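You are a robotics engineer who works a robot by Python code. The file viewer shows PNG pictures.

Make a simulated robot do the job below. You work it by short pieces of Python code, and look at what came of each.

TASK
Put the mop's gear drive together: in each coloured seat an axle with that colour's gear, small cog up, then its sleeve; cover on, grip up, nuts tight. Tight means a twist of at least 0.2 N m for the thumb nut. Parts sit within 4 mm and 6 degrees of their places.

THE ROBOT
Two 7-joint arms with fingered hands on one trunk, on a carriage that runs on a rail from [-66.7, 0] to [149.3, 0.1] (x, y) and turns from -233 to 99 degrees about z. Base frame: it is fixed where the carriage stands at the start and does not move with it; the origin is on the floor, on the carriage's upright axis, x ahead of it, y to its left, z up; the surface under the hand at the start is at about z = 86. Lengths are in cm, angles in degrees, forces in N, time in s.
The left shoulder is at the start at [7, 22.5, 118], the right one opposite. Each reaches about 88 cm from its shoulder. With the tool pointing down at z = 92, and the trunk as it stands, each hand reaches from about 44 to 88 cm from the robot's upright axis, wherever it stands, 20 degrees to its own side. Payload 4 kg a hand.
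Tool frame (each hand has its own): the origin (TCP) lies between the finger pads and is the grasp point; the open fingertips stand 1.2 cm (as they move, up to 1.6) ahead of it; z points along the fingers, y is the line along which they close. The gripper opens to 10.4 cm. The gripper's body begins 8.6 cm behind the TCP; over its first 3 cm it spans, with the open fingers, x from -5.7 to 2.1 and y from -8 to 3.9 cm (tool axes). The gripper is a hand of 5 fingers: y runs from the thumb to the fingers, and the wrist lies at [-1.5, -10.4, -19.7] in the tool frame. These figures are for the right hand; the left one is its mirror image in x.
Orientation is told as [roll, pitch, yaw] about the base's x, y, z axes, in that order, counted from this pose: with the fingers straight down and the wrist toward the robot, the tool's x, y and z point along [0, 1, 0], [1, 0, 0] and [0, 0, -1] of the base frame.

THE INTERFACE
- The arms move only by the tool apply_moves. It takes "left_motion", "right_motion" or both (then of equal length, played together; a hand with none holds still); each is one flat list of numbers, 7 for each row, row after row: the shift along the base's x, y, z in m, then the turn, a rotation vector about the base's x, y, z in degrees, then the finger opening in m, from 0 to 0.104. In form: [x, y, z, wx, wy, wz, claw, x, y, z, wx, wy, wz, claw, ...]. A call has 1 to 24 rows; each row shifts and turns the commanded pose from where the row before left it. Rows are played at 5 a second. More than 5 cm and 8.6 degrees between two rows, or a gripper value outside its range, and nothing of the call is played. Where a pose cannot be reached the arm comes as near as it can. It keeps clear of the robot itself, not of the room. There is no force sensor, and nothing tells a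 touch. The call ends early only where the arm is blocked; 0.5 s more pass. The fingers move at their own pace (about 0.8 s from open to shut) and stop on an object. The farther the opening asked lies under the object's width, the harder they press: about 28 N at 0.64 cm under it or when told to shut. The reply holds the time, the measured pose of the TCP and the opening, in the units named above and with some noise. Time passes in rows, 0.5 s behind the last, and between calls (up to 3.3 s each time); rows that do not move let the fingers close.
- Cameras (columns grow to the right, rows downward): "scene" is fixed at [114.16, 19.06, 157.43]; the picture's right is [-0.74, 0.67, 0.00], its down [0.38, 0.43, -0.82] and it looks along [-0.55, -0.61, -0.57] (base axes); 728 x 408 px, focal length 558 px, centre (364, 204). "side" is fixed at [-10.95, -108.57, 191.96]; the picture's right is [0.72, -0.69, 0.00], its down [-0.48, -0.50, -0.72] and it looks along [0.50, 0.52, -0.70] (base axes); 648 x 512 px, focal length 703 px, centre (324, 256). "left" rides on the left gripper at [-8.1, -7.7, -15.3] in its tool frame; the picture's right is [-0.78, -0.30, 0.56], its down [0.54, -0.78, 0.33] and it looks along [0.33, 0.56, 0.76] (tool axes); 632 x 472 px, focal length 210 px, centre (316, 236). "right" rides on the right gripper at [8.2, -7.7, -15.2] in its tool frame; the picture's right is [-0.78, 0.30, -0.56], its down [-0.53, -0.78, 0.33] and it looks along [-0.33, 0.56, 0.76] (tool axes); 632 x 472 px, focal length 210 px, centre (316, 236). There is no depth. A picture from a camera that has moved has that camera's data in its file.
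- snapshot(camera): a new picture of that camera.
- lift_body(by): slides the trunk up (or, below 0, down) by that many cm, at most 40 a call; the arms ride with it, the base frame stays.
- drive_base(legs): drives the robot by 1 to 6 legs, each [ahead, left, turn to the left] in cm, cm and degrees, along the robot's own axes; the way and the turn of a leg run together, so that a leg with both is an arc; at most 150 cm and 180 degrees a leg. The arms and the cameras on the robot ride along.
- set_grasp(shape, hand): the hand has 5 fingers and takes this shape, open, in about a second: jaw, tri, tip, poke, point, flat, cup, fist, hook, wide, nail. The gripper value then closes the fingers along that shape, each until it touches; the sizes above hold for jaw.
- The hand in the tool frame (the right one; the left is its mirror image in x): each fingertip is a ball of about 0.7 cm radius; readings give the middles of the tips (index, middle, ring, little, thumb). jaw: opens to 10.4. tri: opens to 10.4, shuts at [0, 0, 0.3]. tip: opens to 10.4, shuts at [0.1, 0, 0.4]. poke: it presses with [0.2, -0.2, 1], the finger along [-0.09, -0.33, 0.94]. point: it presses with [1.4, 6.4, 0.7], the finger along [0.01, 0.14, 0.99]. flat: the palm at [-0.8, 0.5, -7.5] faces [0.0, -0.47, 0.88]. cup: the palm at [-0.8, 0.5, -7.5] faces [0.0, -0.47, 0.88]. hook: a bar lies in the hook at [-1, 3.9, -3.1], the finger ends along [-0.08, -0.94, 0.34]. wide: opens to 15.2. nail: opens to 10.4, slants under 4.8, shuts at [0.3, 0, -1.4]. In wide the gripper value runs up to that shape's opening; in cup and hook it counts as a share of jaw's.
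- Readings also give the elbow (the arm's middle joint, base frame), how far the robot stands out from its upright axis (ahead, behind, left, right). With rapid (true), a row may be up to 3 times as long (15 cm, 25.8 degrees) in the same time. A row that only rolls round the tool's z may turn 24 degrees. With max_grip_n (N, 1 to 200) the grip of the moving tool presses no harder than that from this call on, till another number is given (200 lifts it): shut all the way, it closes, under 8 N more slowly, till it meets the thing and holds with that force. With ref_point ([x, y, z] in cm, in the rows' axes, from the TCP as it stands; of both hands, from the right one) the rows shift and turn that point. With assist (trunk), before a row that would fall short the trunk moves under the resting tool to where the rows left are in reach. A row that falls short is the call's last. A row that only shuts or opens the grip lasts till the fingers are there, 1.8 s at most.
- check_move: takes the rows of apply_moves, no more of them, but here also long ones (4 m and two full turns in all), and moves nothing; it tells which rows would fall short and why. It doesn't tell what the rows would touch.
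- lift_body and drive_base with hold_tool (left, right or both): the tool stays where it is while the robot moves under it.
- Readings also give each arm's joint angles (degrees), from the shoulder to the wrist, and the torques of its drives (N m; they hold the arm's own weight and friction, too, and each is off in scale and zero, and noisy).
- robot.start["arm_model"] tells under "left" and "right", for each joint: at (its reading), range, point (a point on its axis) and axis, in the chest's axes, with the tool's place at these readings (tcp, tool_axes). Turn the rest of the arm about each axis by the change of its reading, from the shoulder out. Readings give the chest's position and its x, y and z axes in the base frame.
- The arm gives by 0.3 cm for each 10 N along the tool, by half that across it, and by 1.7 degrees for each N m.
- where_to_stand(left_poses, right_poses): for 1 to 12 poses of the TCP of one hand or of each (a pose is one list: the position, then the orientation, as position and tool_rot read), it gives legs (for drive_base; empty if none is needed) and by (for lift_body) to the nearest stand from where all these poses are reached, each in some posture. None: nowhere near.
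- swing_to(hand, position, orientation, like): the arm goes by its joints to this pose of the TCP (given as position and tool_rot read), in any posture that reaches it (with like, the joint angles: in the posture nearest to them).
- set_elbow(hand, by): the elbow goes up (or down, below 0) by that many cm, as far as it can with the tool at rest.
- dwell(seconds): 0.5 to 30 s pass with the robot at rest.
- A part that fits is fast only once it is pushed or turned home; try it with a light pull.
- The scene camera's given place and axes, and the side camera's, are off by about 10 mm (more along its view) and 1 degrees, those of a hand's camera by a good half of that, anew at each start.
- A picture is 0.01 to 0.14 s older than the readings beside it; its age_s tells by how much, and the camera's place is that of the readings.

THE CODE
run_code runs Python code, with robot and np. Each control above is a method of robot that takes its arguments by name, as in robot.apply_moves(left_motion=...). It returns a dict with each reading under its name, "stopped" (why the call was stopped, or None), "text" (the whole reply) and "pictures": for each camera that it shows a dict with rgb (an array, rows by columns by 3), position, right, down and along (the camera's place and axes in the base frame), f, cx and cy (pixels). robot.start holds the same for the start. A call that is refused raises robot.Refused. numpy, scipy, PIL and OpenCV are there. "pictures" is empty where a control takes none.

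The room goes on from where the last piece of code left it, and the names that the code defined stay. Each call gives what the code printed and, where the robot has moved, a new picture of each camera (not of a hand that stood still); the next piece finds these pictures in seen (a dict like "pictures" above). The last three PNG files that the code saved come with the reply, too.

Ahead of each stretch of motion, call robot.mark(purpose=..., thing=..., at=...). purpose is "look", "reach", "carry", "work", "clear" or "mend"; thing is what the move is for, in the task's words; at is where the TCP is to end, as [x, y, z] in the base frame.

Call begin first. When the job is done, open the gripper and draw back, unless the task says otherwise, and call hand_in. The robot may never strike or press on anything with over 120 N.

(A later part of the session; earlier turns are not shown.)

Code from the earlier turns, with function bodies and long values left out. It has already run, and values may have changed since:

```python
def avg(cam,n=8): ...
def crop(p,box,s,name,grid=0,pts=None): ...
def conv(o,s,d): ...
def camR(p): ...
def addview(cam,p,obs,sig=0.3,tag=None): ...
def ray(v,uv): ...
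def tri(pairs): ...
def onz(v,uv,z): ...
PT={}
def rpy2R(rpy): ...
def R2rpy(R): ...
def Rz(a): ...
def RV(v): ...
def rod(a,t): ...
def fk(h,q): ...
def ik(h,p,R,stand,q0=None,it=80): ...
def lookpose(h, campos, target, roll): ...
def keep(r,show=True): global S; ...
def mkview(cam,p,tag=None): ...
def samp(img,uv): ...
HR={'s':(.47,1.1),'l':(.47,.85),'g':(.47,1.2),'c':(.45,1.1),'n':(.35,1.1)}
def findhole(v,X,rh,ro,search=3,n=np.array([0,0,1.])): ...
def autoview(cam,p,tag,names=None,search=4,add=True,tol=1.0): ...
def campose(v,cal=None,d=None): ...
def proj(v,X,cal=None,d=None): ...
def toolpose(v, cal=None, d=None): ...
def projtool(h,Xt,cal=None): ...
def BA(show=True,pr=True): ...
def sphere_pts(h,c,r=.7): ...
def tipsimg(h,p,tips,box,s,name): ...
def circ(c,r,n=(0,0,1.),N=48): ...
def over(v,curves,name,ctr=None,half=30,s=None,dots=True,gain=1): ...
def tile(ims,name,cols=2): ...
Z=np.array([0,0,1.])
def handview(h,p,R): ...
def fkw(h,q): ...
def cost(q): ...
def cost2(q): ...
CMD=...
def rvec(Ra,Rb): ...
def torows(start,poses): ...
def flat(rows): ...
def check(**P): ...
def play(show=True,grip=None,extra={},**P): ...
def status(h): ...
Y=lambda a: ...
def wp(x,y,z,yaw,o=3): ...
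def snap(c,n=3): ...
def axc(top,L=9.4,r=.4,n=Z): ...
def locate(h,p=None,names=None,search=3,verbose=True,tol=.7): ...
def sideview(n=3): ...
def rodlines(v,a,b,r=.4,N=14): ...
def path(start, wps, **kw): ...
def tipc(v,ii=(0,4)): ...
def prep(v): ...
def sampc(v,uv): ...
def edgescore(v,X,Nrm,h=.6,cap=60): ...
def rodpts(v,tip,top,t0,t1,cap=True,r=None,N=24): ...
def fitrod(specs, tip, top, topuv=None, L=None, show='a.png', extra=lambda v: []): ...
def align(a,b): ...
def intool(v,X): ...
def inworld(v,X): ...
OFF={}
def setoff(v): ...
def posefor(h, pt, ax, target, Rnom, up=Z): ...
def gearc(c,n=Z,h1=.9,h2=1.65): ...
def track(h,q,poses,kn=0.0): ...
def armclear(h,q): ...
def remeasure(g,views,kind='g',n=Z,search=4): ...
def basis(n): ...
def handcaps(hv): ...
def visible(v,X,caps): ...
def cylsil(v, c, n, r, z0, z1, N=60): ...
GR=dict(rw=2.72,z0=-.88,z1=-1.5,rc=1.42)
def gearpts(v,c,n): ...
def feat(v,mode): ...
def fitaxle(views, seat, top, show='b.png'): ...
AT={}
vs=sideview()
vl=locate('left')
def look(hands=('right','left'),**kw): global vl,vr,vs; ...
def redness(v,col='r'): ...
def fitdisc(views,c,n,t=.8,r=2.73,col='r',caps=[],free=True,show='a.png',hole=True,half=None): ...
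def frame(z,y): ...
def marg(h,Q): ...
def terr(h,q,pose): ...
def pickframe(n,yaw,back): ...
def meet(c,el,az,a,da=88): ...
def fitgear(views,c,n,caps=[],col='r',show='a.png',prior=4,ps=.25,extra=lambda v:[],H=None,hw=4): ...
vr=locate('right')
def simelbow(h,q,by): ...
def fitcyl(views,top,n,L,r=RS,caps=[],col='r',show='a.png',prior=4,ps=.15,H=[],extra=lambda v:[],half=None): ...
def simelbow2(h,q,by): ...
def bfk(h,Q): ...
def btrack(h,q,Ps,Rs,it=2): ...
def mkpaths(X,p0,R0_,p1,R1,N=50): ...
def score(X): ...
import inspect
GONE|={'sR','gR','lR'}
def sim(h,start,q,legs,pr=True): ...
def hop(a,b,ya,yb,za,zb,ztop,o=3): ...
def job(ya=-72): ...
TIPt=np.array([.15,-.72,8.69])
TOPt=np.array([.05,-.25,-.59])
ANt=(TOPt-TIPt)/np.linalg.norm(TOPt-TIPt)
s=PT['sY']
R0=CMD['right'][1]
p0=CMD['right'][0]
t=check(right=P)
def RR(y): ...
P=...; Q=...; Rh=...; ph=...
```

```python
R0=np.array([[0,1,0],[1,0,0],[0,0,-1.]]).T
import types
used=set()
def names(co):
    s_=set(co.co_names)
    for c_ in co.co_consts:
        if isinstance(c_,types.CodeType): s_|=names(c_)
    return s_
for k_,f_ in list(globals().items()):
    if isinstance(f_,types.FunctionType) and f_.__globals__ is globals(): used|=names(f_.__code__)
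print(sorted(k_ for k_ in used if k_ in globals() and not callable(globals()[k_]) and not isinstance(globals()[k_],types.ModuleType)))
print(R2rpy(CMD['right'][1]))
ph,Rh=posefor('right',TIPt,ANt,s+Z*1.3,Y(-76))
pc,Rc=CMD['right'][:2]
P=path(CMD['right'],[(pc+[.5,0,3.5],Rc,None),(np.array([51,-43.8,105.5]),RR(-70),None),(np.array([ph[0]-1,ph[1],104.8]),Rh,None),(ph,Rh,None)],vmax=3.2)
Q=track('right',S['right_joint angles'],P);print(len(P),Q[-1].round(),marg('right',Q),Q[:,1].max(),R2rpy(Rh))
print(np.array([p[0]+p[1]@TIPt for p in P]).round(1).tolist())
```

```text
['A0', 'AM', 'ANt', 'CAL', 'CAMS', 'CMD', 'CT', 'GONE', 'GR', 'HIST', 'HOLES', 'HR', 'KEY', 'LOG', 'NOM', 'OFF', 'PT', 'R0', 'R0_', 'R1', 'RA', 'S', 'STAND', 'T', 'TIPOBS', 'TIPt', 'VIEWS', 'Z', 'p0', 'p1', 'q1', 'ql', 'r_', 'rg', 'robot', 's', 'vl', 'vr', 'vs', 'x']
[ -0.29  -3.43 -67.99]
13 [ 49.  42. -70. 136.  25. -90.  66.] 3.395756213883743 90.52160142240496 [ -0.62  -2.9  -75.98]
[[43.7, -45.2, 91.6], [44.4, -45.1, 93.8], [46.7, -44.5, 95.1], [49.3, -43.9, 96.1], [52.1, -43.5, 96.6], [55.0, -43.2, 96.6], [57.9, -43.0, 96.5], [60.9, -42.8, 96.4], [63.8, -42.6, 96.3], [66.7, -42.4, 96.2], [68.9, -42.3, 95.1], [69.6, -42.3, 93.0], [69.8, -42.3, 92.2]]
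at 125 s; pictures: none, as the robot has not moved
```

```python
t=check(right=P);print(t[:60])
if t.startswith('every row'):
    r=play(right=P)
    look()
    tip,top=fitrod([(vr,0,5,True,1),(vl,0,5,True,1),(vs,0,5,True,.5)],inworld(vr,TIPt),inworld(vr,TOPt),L=9.3)
    print(intool(vr,tip),intool(vr,top),tip-s)
```

```text
every row is in reach
right fingertips at the last pose, as 
t 127.6 right pos [ 69.99 -42.56 100.74] err [ 0.13  0.   -0.14] rot [-0.2, -2.9, -75.7] rerr [ 0.1  -0.4   0.31] open 0.39 
  tips [[0.17, 0.6, 0.36], [-0.81, -0.21, -5.81], [-2.66, -0.44, -6.5], [-3.71, -0.46, -7.06], [0.11, -1.12, 0.33]] 
  q [49.9, 41.9, -71.4, 135.8, 24.7, -89.1, 67.4] tau [12.99, 3.47, 5.58, 2.9, -0.27, 0.3, 0.09]
right kept ['cA', 'cB', 'cG', 'cR', 'cY', 'gG', 'gW', 'gY', 'lG', 'n1', 'sW'] rms 0.12 d [-0.   -0.02 -0.12  0.05  0.05 -0.02]
  tool [ 70.01 -42.53 100.72] [ -0.56  -2.9  -75.9 ] off [ 0.15  0.03 -0.16] [ 0.02 -0.05  0.08]
left kept ['cB', 'cY', 'gG', 'gW', 'n1', 'sG'] rms 0.10 d [-0.09 -0.07 -0.07  0.05  0.05 -0.1 ]
  tool [106.5  -39.95 117.61] [-20.12  53.31 -94.22] off [0.05 0.12 0.04] [ 0.05 -0.09  0.06]
tip [ 69.98 -42.27  92.  ] top [ 69.89 -42.3  101.3 ] L 9.30 lean deg [-0.61 -0.15] score -137.9
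[ 0.12 -0.69  8.69] [-0.07 -0.22 -0.6 ] [0.1  0.05 1.26]
at 128 s; pictures: scene, right, side, a.png
```

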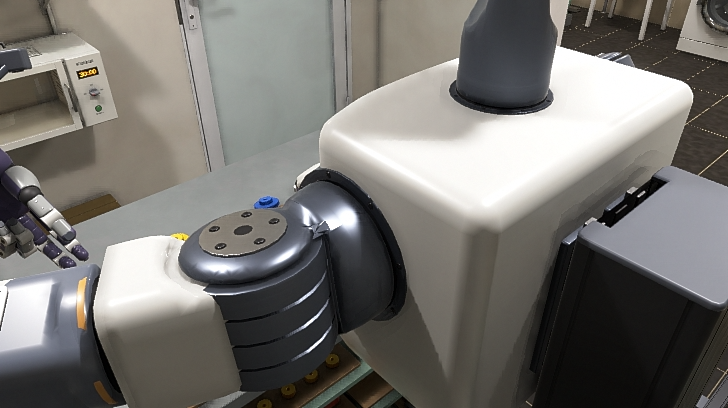

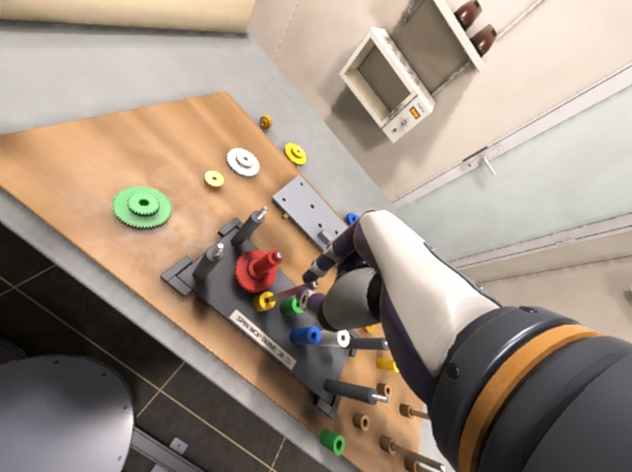

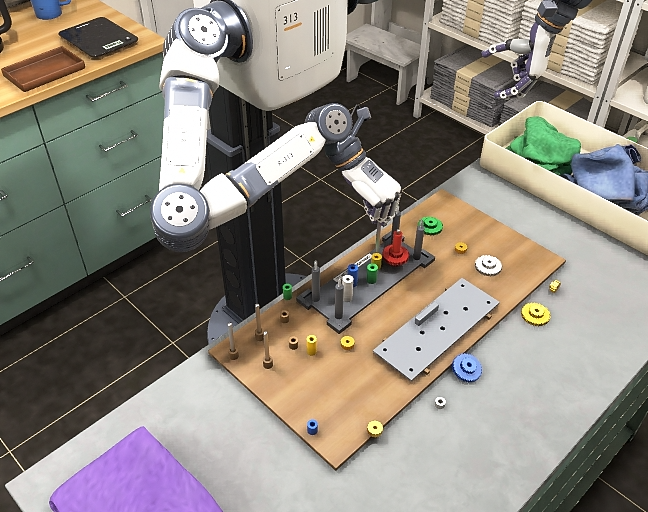

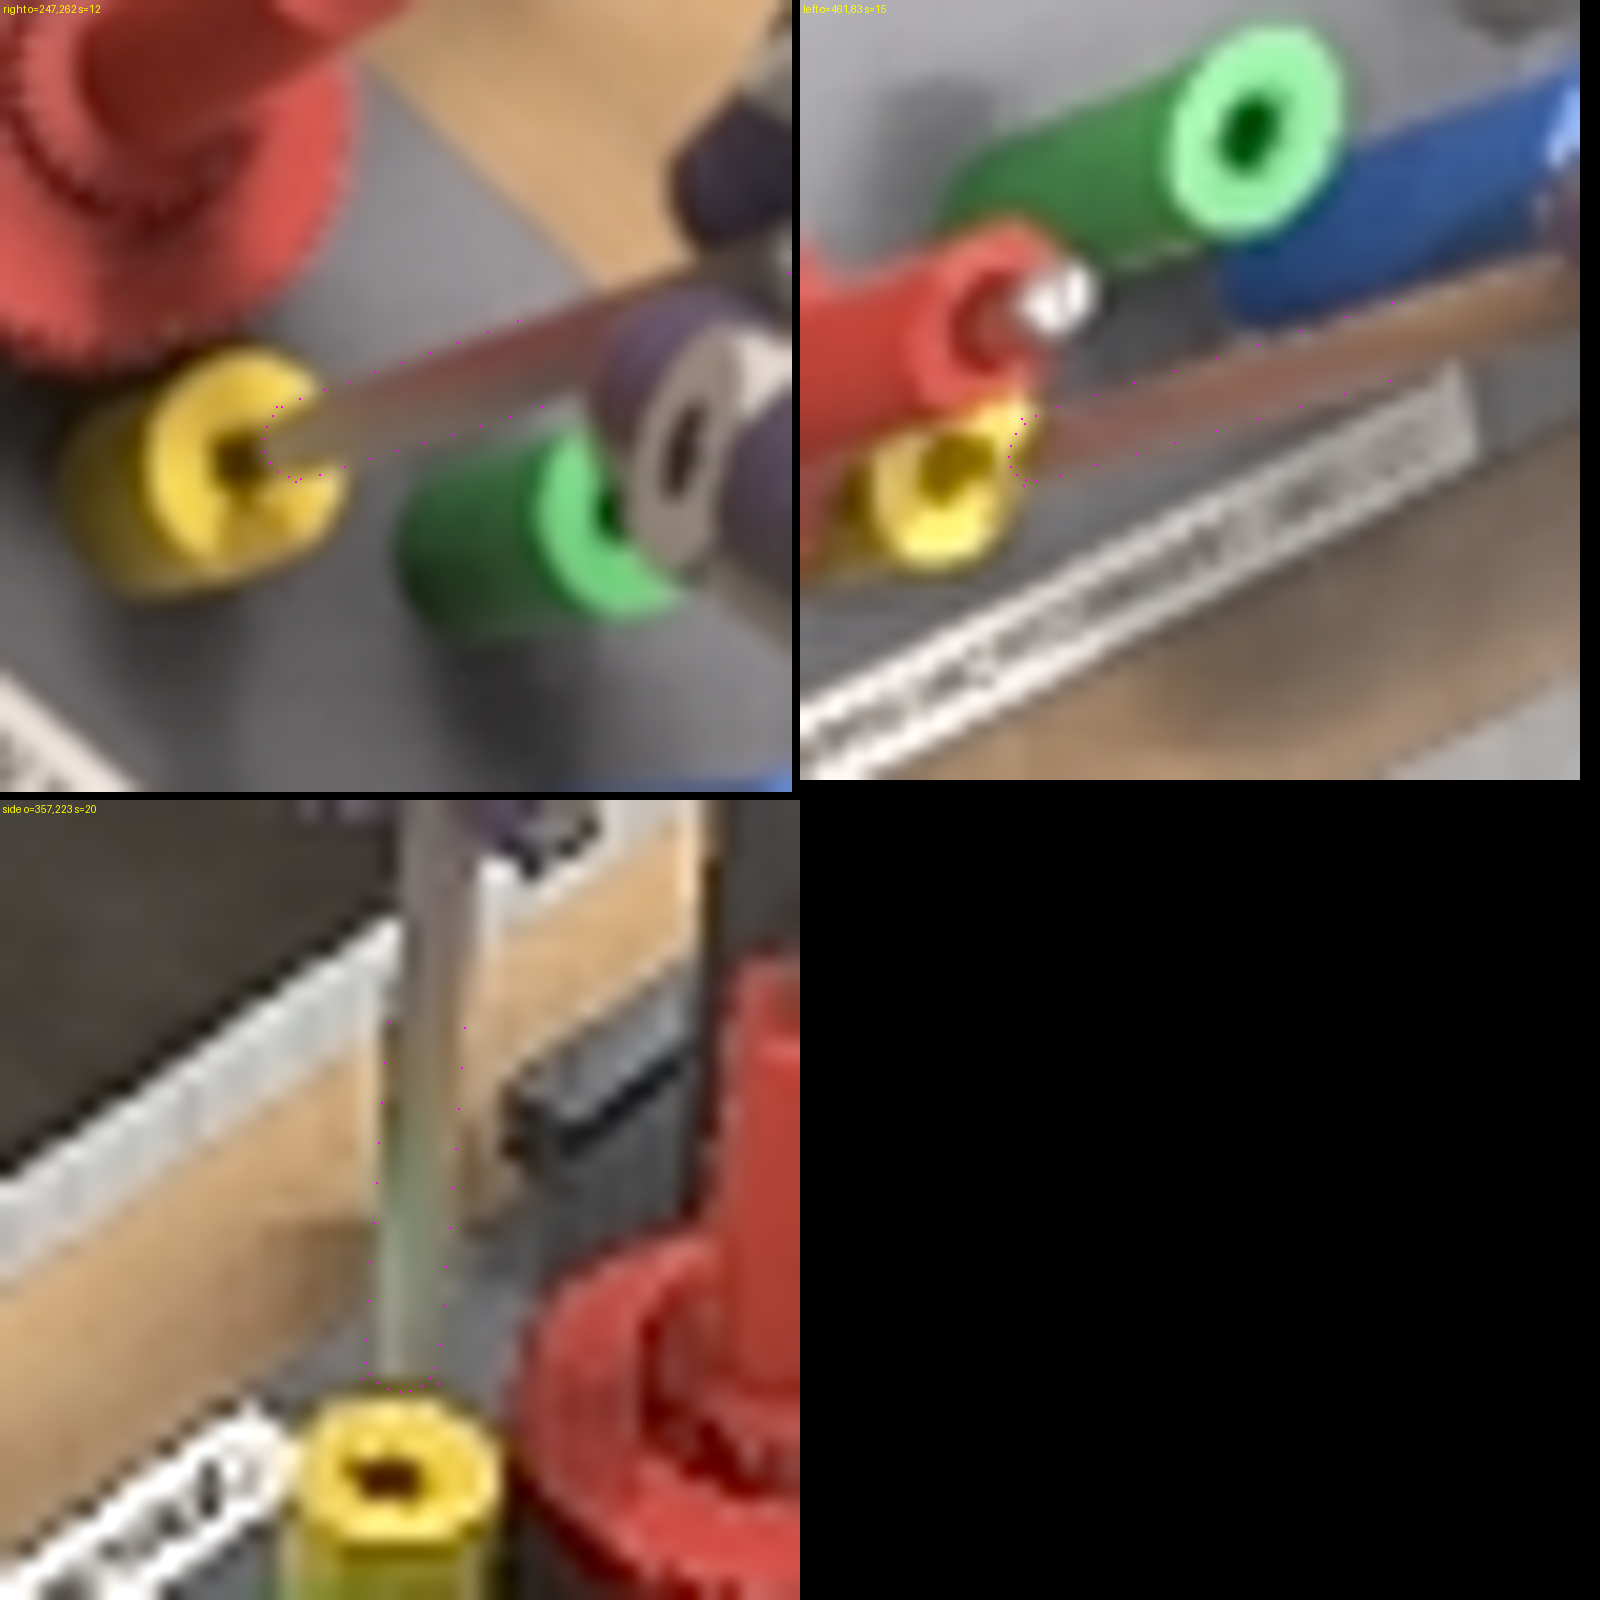

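```python
def insert_axle(seat,tip,top,yaw):
    setoff(vr);tp_,to_=intool(vr,tip),intool(vr,top);an=(to_-tp_)/np.linalg.norm(to_-tp_);an=an+ANt;an/=np.linalg.norm(an)
    pa,Ra=posefor('right',tp_,an,seat+Z*.4,Y(yaw));pb,_=posefor('right',tp_,an,[seat[0],seat[1],87.7],Y(yaw))
    P=path(CMD['right'],[(pa,Ra,None)],vmax=.6,acc=.6)+path([pa,Ra,0],[(pb,Ra,None)],vmax=1.0,acc=.7)
    print(len(P),pa,pb);play(right=P);look()
    print('expected top',inworld(vr,to_))
insert_axle(s,tip,top,-76)
AT['Y']=fitaxle([vr,vl,vs],s,np.array([s[0],s[1],97.3]),show='a.png')
```

```text
8 [ 69.8  -42.6  100.03] [ 69.8  -42.6   96.58]
t 129.7 right pos [ 69.81 -42.65  96.57] err [ 0.01 -0.05 -0.01] rot [-0.7, -3.3, -75.8] rerr [-0.33 -0.35  0.27] open 0.39 
  tips [[0.17, 0.6, 0.36], [-0.81, -0.21, -5.81], [-2.66, -0.44, -6.5], [-3.71, -0.46, -7.06], [0.11, -1.12, 0.33]] 
  q [46.7, 42.6, -75.3, 132.8, 18.6, -84.2, 68.2] tau [12.09, 2.72, 4.88, 3.0, -0.43, 0.07, 0.13]
right kept ['cA', 'cB', 'cR', 'cY', 'gG', 'gW', 'gY', 'lG', 'n1', 'sW'] rms 0.18 d [ 0.03 -0.1  -0.06 -0.02  0.08 -0.03]
  tool [ 69.89 -42.64  96.55] [ -0.93  -3.17 -75.9 ] off [ 0.08 -0.04 -0.03] [-0.25 -0.09  0.16]
left kept ['cB', 'cY', 'gG', 'gW', 'n1', 'sG'] rms 0.07 d [-0.08 -0.06 -0.08  0.07  0.03 -0.12]
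  tool [106.5  -39.92 117.62] [-20.11  53.29 -94.19] off [0.05 0.15 0.05] [ 0.04 -0.09  0.08]
expected top [ 69.77 -42.41  97.13]
axle top [ 69.71 -42.39  97.36] from seat [-0.17 -0.07  6.61]
at 130 s; pictures: scene, right, side, a.png
```

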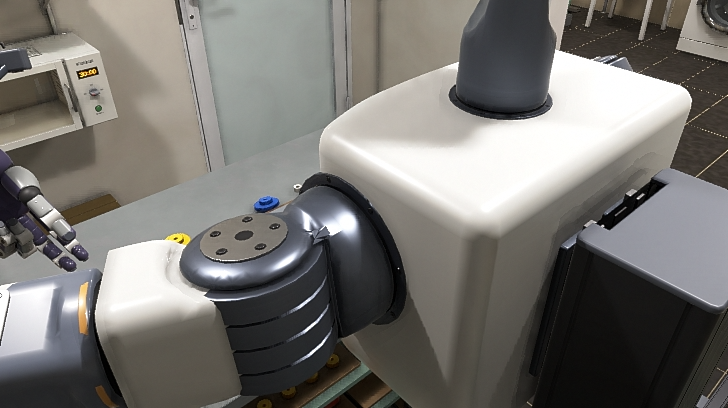

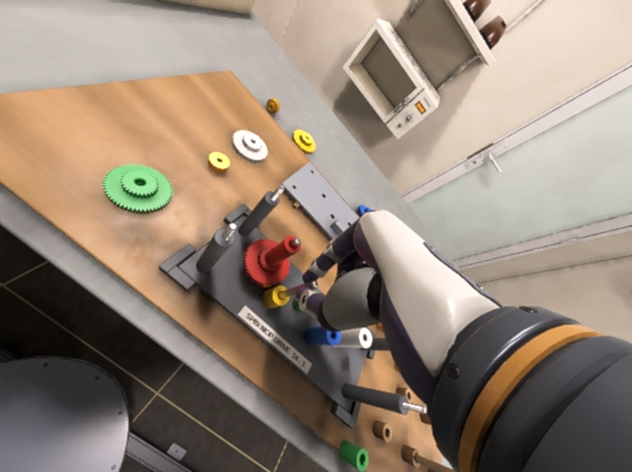

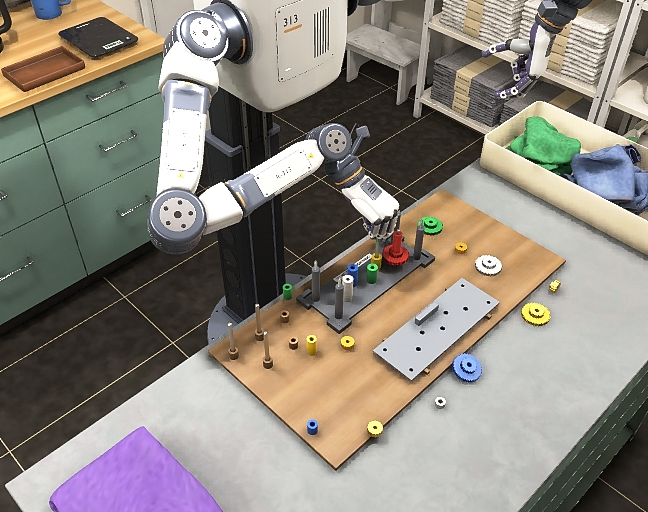

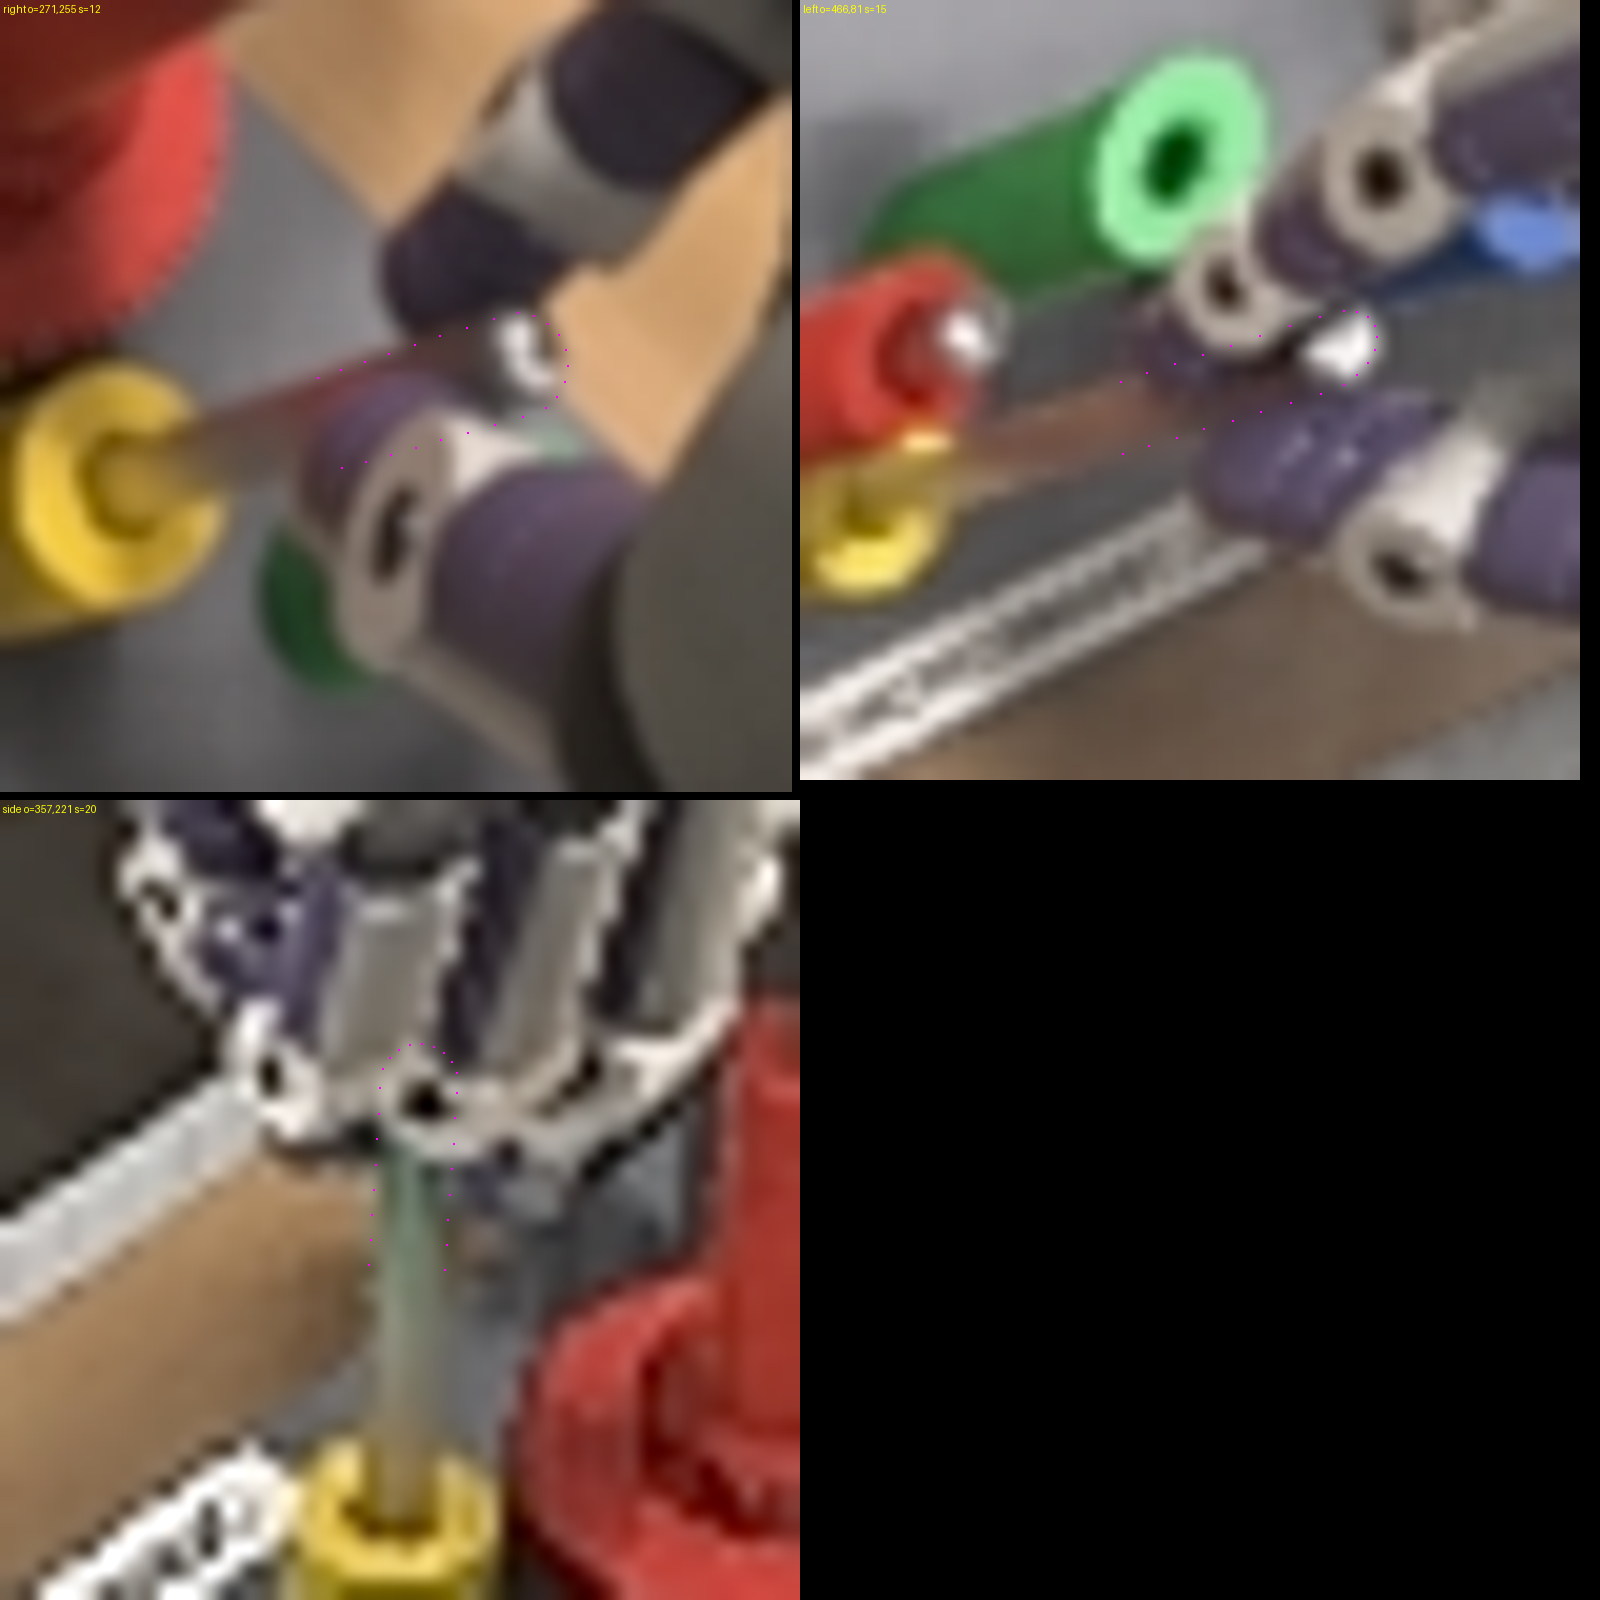

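```python
robot.mark(purpose='clear',thing='axle in the yellow seat',at=list(CMD['right'][0]))
r=keep(robot.set_grasp(shape='nail',hand='right'),False);CMD['right'][2]=10.4;status('right')
GONE|={'sY'}
look()
AT['Y']=fitaxle([vr,vl,vs],s,np.array([s[0],s[1],97.3]),show='a.png')
print(fitaxle([vr,vl],PT['sY']*0+[73.5,-44.42,95.],AT['R'],show=None))
g,n=fitgear([vr,vl,vs],PT['gY'],Z,col='y',show='b.png',prior=1,ps=.2)
```

```text
t 130.6 right pos [ 69.82 -42.66  96.56] err [ 0.02 -0.06 -0.02] rot [-0.8, -3.2, -75.9] rerr [-0.25 -0.22  0.17] open 9.08 
  tips [[0.0, 5.65, 0.33], [-0.88, -0.37, -4.9], [-2.54, -0.64, -5.91], [-3.62, -0.62, -6.57], [-0.06, -5.64, 0.18]] 
  q [46.7, 42.6, -75.3, 132.8, 18.6, -84.2, 68.3] tau [12.48, 3.18, 4.92, 3.42, -0.34, 0.22, 0.06]
right kept ['cA', 'cB', 'cR', 'cY', 'gG', 'gW', 'gY', 'lG', 'n1', 'sG'] rms 0.20 d [ 0.04 -0.11 -0.05 -0.02  0.08 -0.04]
  tool [ 69.89 -42.66  96.55] [ -0.94  -3.16 -75.9 ] off [ 0.09 -0.06 -0.03] [-0.25 -0.08  0.16]
left kept ['cB', 'cY', 'gG', 'gW', 'n1', 'sG', 'sW'] rms 0.23 d [-0.16 -0.07 -0.08  0.03  0.16 -0.15]
  tool [106.52 -39.95 117.62] [-20.24  53.38 -94.23] off [0.07 0.12 0.05] [ 0.13 -0.02  0.14]
axle top [ 69.89 -42.39  97.35] from seat [ 0.   -0.07  6.6 ]
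axle top [ 73.41 -44.54  97.32] from seat [-0.09 -0.12  2.32]
[ 73.41 -44.54  97.32]
gear [ 83.97 -72.74  87.67] lean [ 0.12 -1.21] holes [('right', array([ 0.44, -0.35])), ('side', array([ 0.23, -0.36]))] n [60, 60, 60] score -125.7
at 132 s; pictures: scene, right, side, a.png, b.png
```

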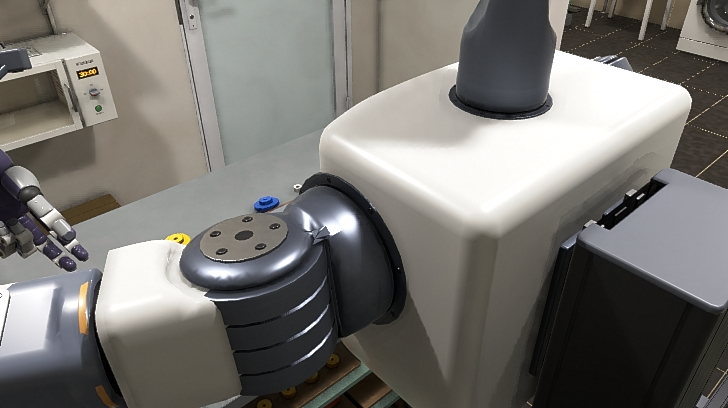

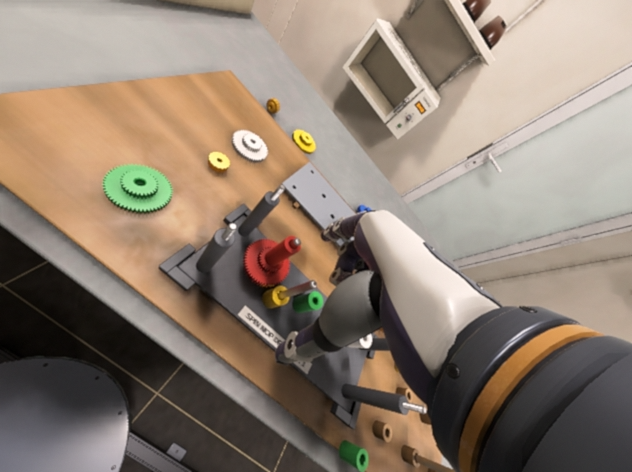

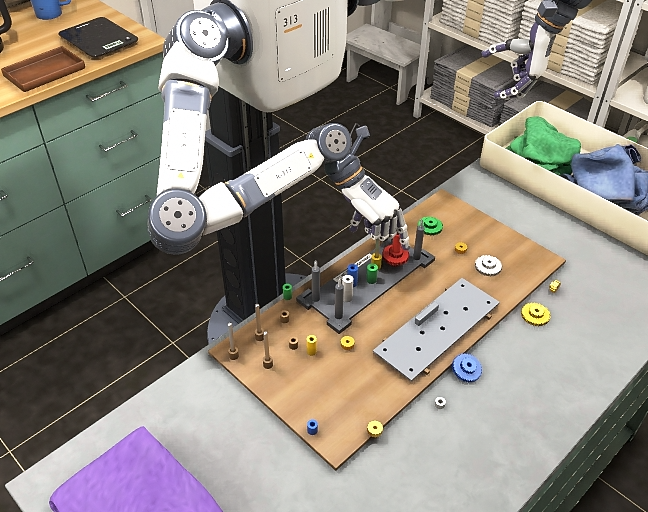

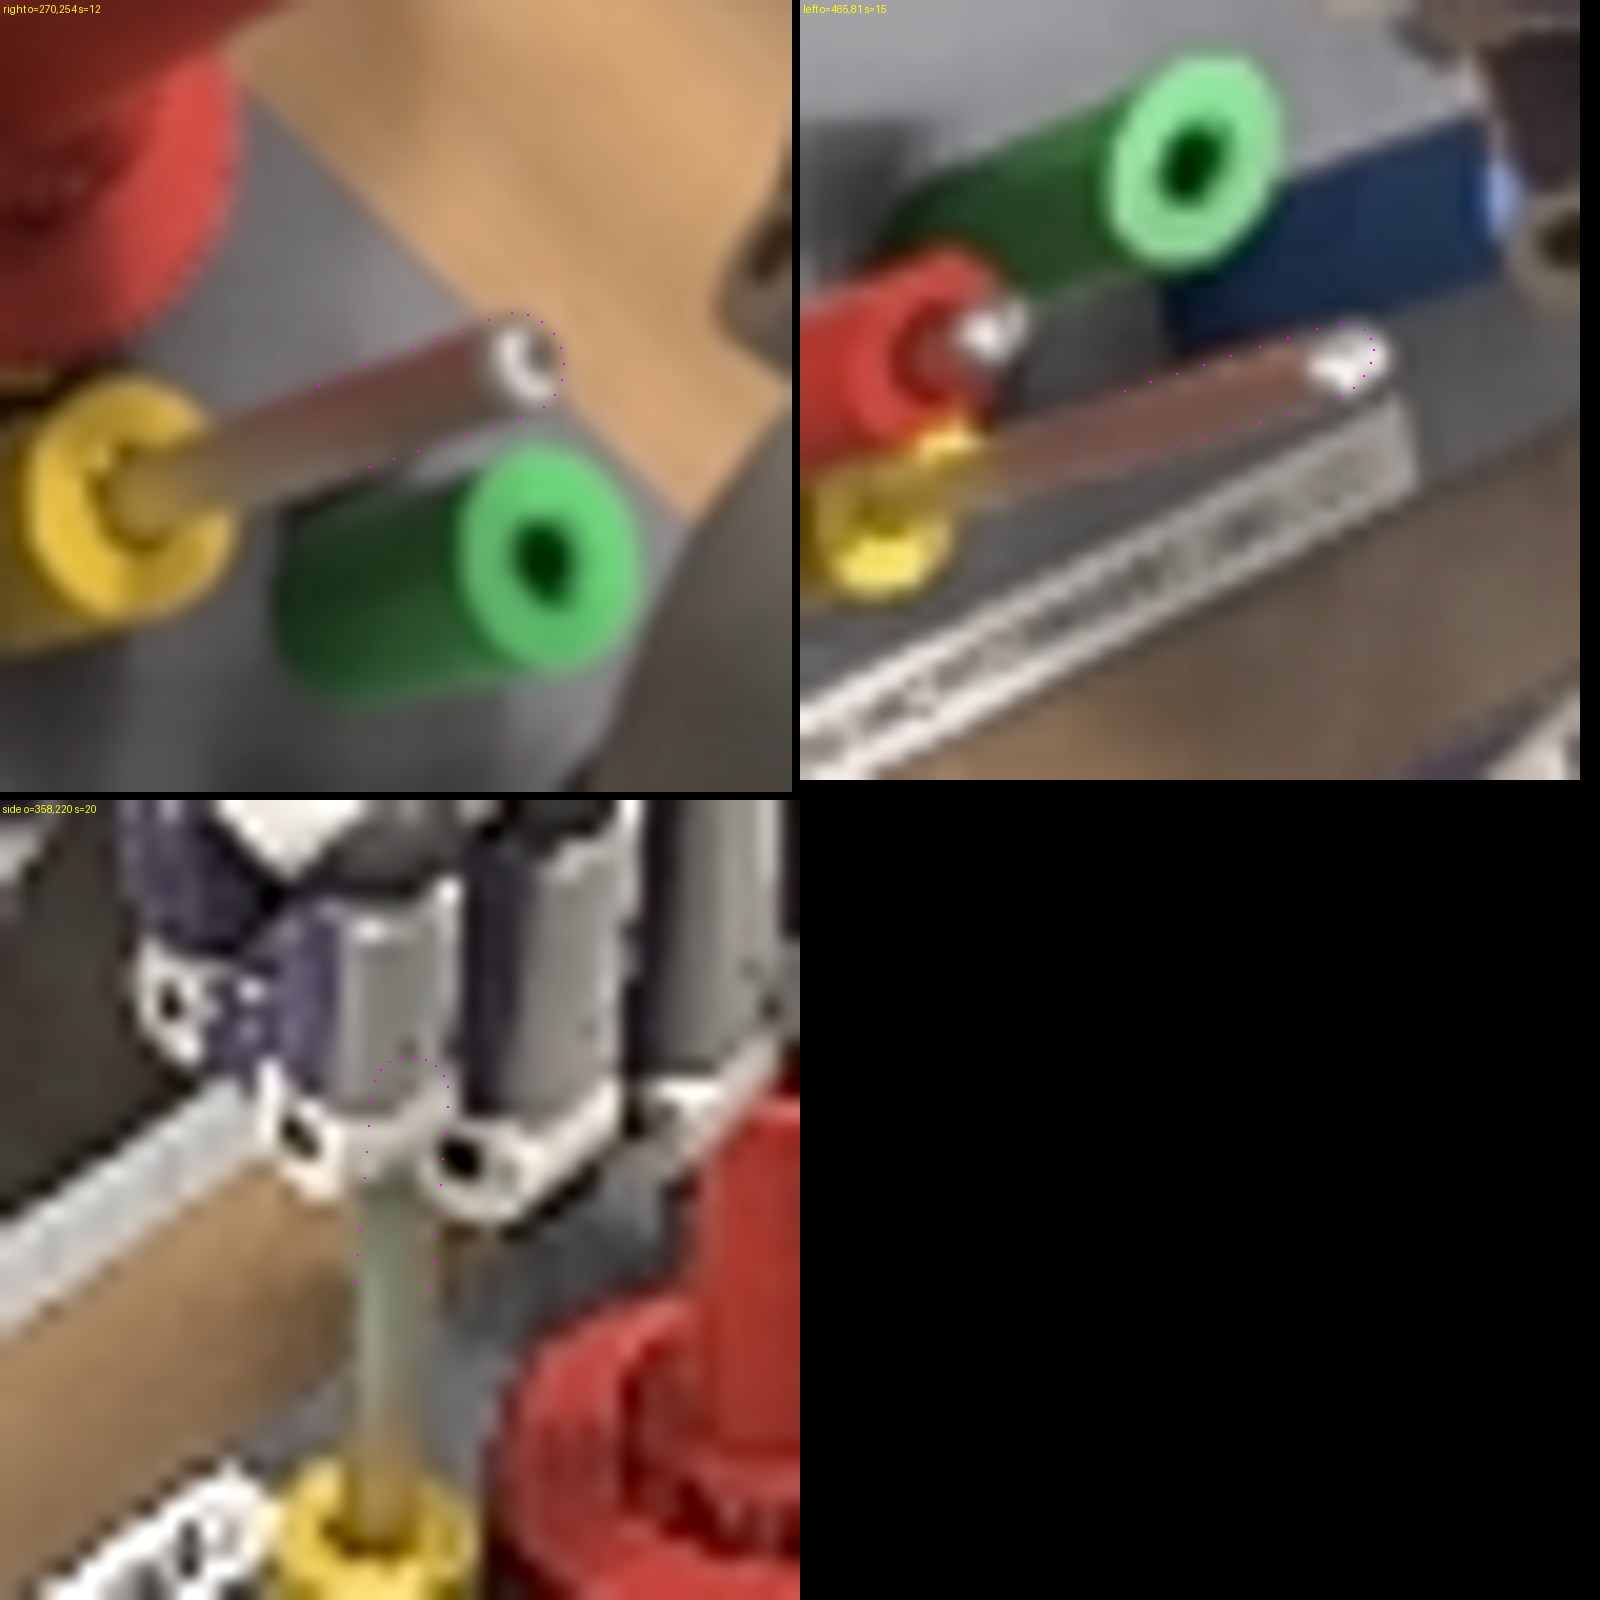

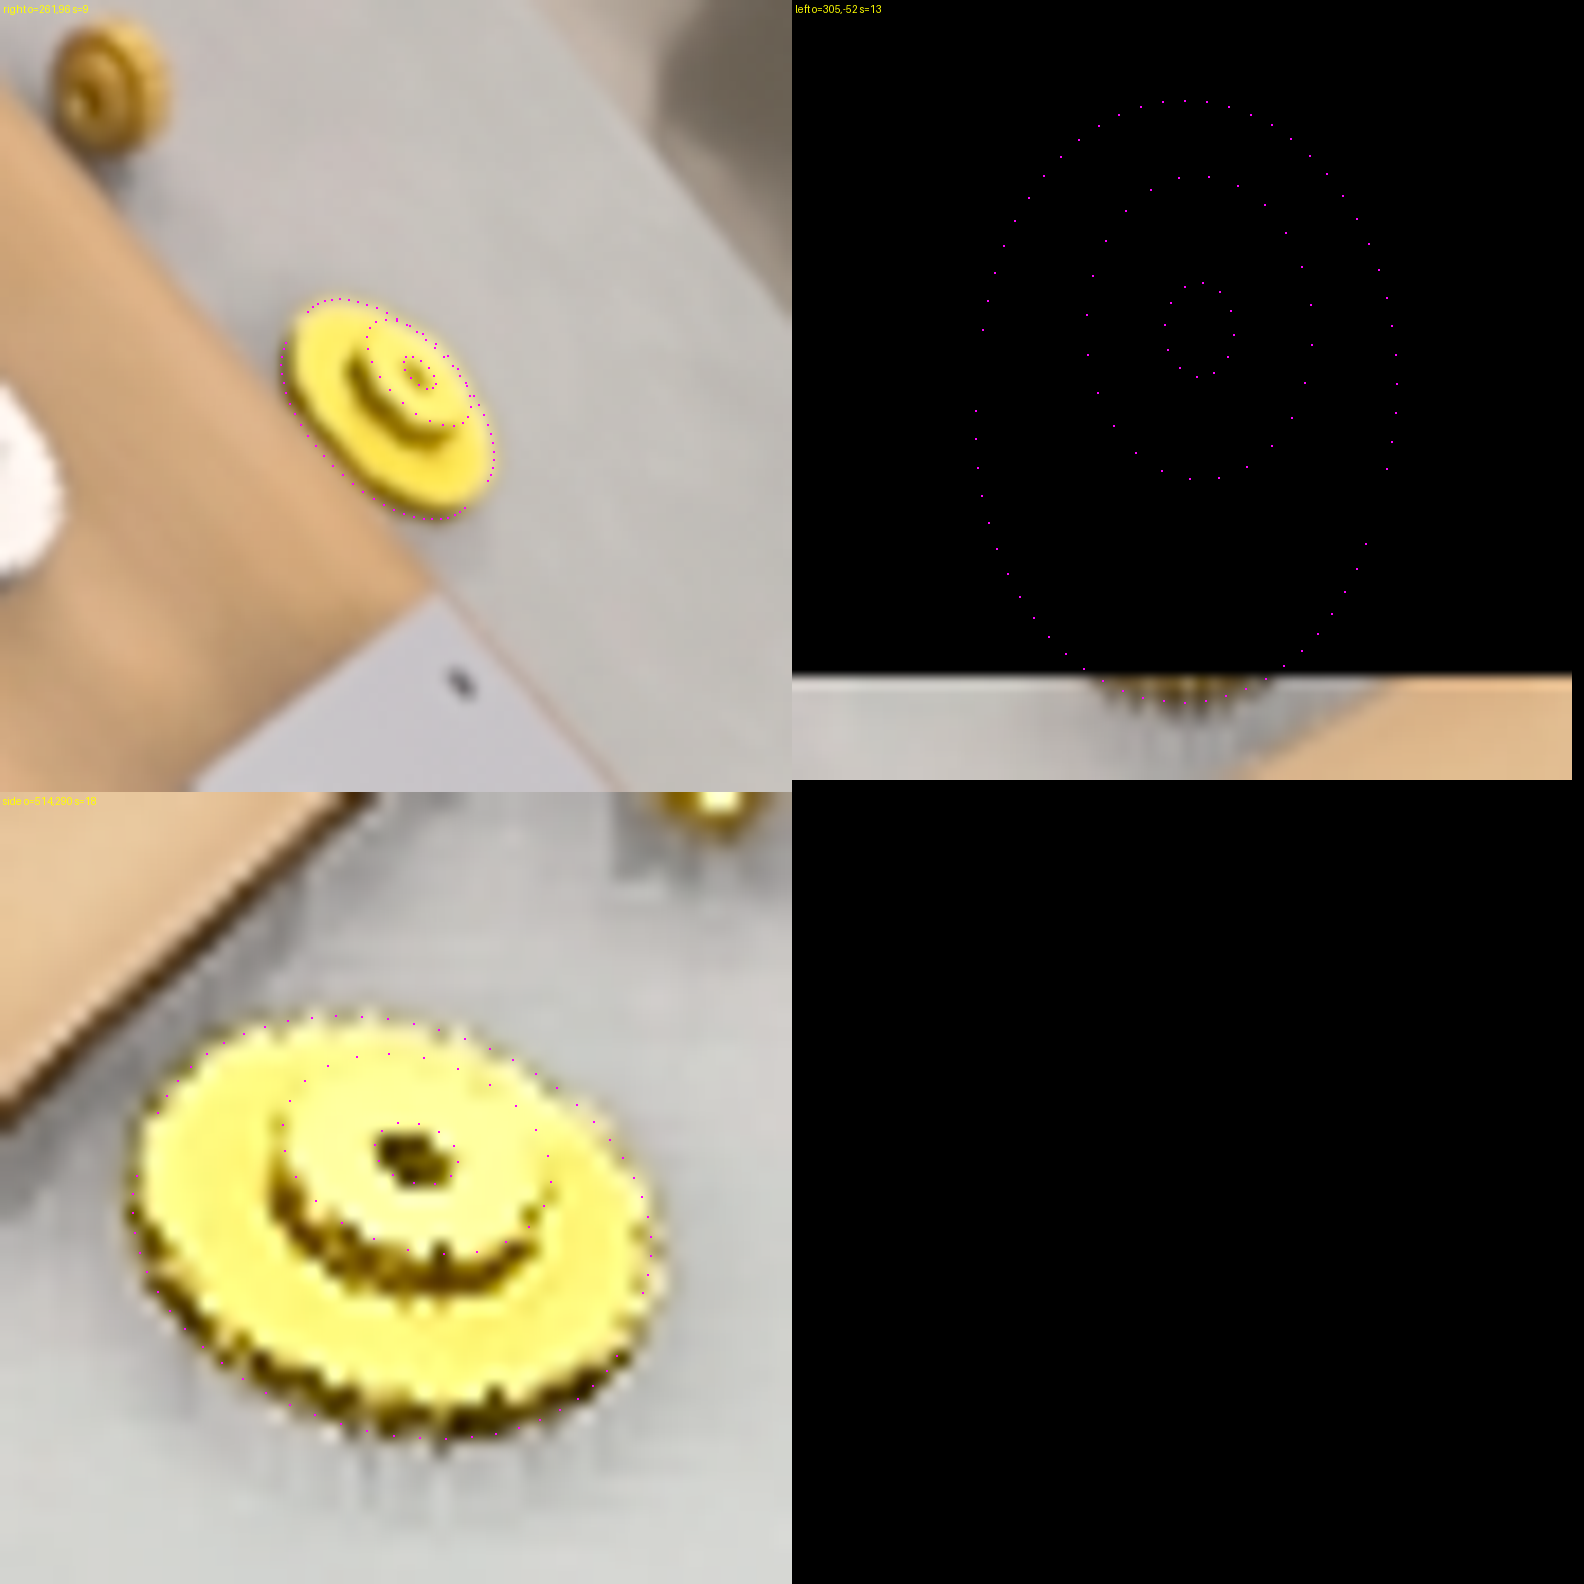

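```python
g=np.array([83.98,-72.72,87.6]);yg=-56
OFF['right']=(np.array([.04,-.05,-.1]),np.eye(3))
robot.mark(purpose='reach',thing='yellow gear',at=[84,-72.7,87.3])
pc=CMD['right'][0]
P=path(CMD['right'],[wp(pc[0],pc[1]-.3,102,-76,10.4),wp(75,-55,102,-70,3.9),wp(g[0]-.5,g[1]+1,95,yg,3.9),wp(g[0]-.1,g[1],90.4,yg,3.9)],vmax=4)
Q=track('right',S['right_joint angles'],P);print(len(P),Q[-1].round(),marg('right',Q),Q[:,1].max())
print(np.array([p[0] for p in P]).round(1).tolist())
t=check(right=P);print(t[:200])
if t.startswith('every row') and marg('right',Q)>3:
    r=play(right=P)
    look()
    g2,n2=fitgear([vr,vs],g,Z,caps=handcaps(vr),col='y',show='a.png',prior=1,ps=.2,extra=tipc)
```

```text
13 [ 65.  -4. -70.  32.  58. -43.   1.] 9.73574834663117 42.51065277253129
[[69.8, -42.7, 97.7], [69.8, -42.9, 100.3], [70.8, -45.1, 102.0], [72.3, -48.8, 102.0], [73.9, -52.5, 102.0], [75.5, -56.0, 101.5], [77.2, -59.4, 100.2], [78.9, -62.7, 98.8], [80.6, -66.0, 97.4], [82.3, -69.4, 96.0], [83.5, -71.9, 93.7], [83.8, -72.5, 91.3], [83.9, -72.7, 90.4]]
every row is in reach
right fingertips at the last pose, as now bent (base frame): [[87.2, -77.7, 90.2], [83.0, -73.0, 95.1], [81.5, -73.6, 95.9], [80.5, -74.1, 96.6], [80.6, -67.8, 90.3]]
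t 135.4 right pos [ 84.07 -72.75  90.42] err [ 0.19 -0.03  0.02] rot [0.3, -0.2, -55.9] rerr [ 0.   -0.36  0.1 ] open 3.9 
  tips [[0.2, 2.71, -1.43], [-0.83, -0.39, -4.73], [-2.55, -0.6, -5.61], [-3.54, -0.76, -6.03], [0.1, -2.85, -1.47]] 
  q [65.9, -4.7, -70.2, 30.5, 60.1, -42.5, -0.3] tau [22.99, -2.83, 2.04, 3.39, 0.21, 0.71, 0.08]
right kept ['cA', 'gW'] rms 0.06 d [-0.13 -0.05 -0.01 -0.05  0.01  0.11]
  tool [ 83.95 -72.79  90.29] [  0.33  -0.22 -56.15] off [ 0.07 -0.07 -0.11] [-0.   -0.4  -0.15]
left kept ['cB', 'cY', 'gG', 'gW', 'lG', 'n1', 'sB', 'sG', 'sW'] rms 0.18 d [-0.09 -0.02 -0.08  0.11  0.03 -0.12]
  tool [106.5  -39.91 117.63] [-20.09  53.25 -94.19] off [0.05 0.15 0.06] [-0.   -0.11  0.05]
gear [ 83.92 -72.69  87.56] lean [-0.21 -1.33] holes [('right', array([-2.16, -2.1 ])), ('side', array([-0.38, -1.  ]))] n [49, 51] score -79.1
Traceback (most recent call last):
  File "code92", line 13, in <module>
    g2,n2=fitgear([vr,vs],g,Z,caps=handcaps(vr),col='y',show='a.png',prior=1,ps=.2,extra=tipc)
          ~~~~~~~^^^^^^^^^^^^^^^^^^^^^^^^^^^^^^^^^^^^^^^^^^^^^^^^^^^^^^^^^^^^^^^^^^^^^^^^^^^^^
  File "code55", line 25, in fitgear
    if show: tile([over(v,[gearpts(v,cc,nn)[0][m] if m.any() else cc[None],circ(cc,.45,nn,12),circ(cc,1.45,nn,24)]+extra(v),None,ctr=cc-nn*.8,half={'right':44,'left':30,'side':22,'scene':22}[v['cam']],gain=1.3) for v,m in zip(views,M)],show)
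                                                                                                                   ~~~~~^^^
  File "code26", line 5, in tipc
    T=S[v['cam']+'_fingertips'];return [circ(v['tp']+v['tR']@np.array(T[i]),.7,n=v['tp']+v['tR']@np.array(T[i])-campose(v)[1],N=20) for i in ii]
      ~^^^^^^^^^^^^^^^^^^^^^^^^
KeyError: 'side_fingertips'
at 135 s; pictures: scene, right, side
```

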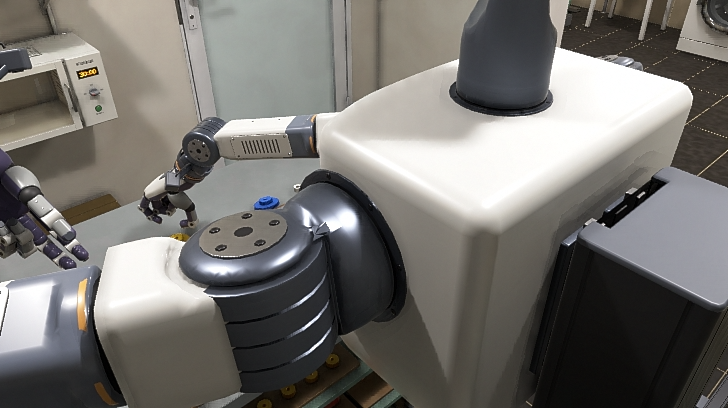

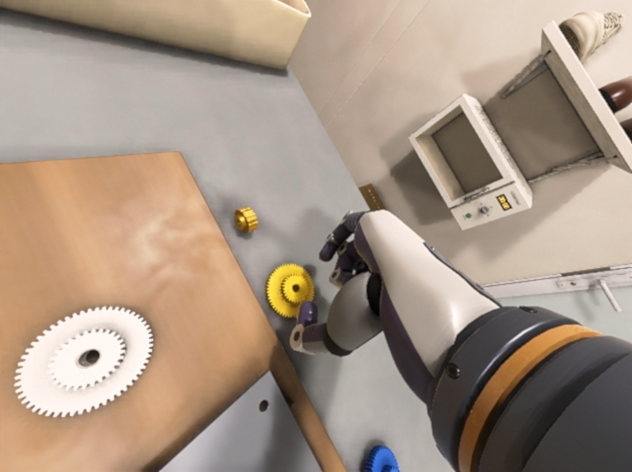

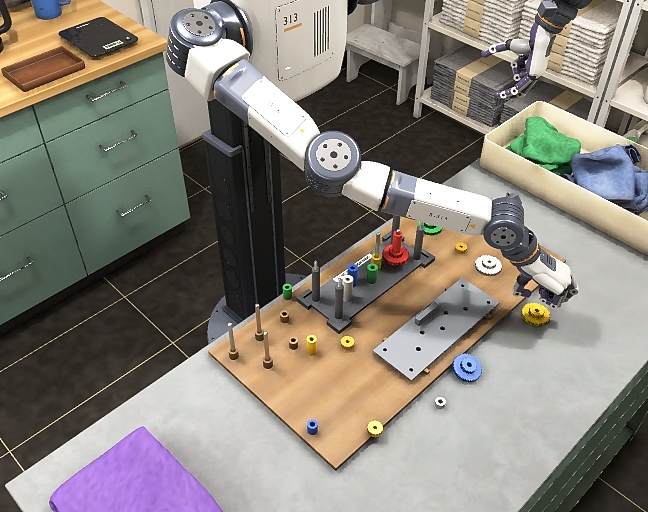

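```python
def tipw(hv,ii=(0,4),r=.7):
    T_=S[hv['cam']+'_fingertips']
    return lambda v:[circ(inworld(hv,T_[i]),r,n=inworld(hv,T_[i])-campose(v)[1],N=20) for i in ii]
vc=mkview('scene',snap('scene'))
o=findhole(vr,g,*HR['g'],search=5);print(o,proj(vr,g))
g2,n2=fitgear([vr,vs],g,Z,caps=handcaps(vr),col='y',show=None,prior=1,ps=.2,H=[(vr,o[0])])
ex=tipw(vr)
tile([over(v,gearc(g2,Z,.8,1.6)+ex(v),None,ctr=g2+Z*2.5,half=h_,gain=1.3) for v,h_ in((vr,66),(vs,33),(vc,33))],'a.png')
print(GR,HR)
```

```text
(array([299.07, 290.42]), np.float64(102.8765905102475)) [297.01 287.57]
gear [ 83.91 -72.64  87.65] lean [-0.39 -0.56] holes [('right', array([-2.07, -1.91]))] n [49, 51] score -83.8
{'rw': 2.73, 'z0': -0.82, 'z1': -1.6, 'rc': 1.42} {'s': (0.47, 1.1), 'l': (0.47, 0.85), 'g': (0.47, 1.2), 'c': (0.45, 1.1), 'n': (0.35, 1.1)}
at 135 s; pictures: a.png
```

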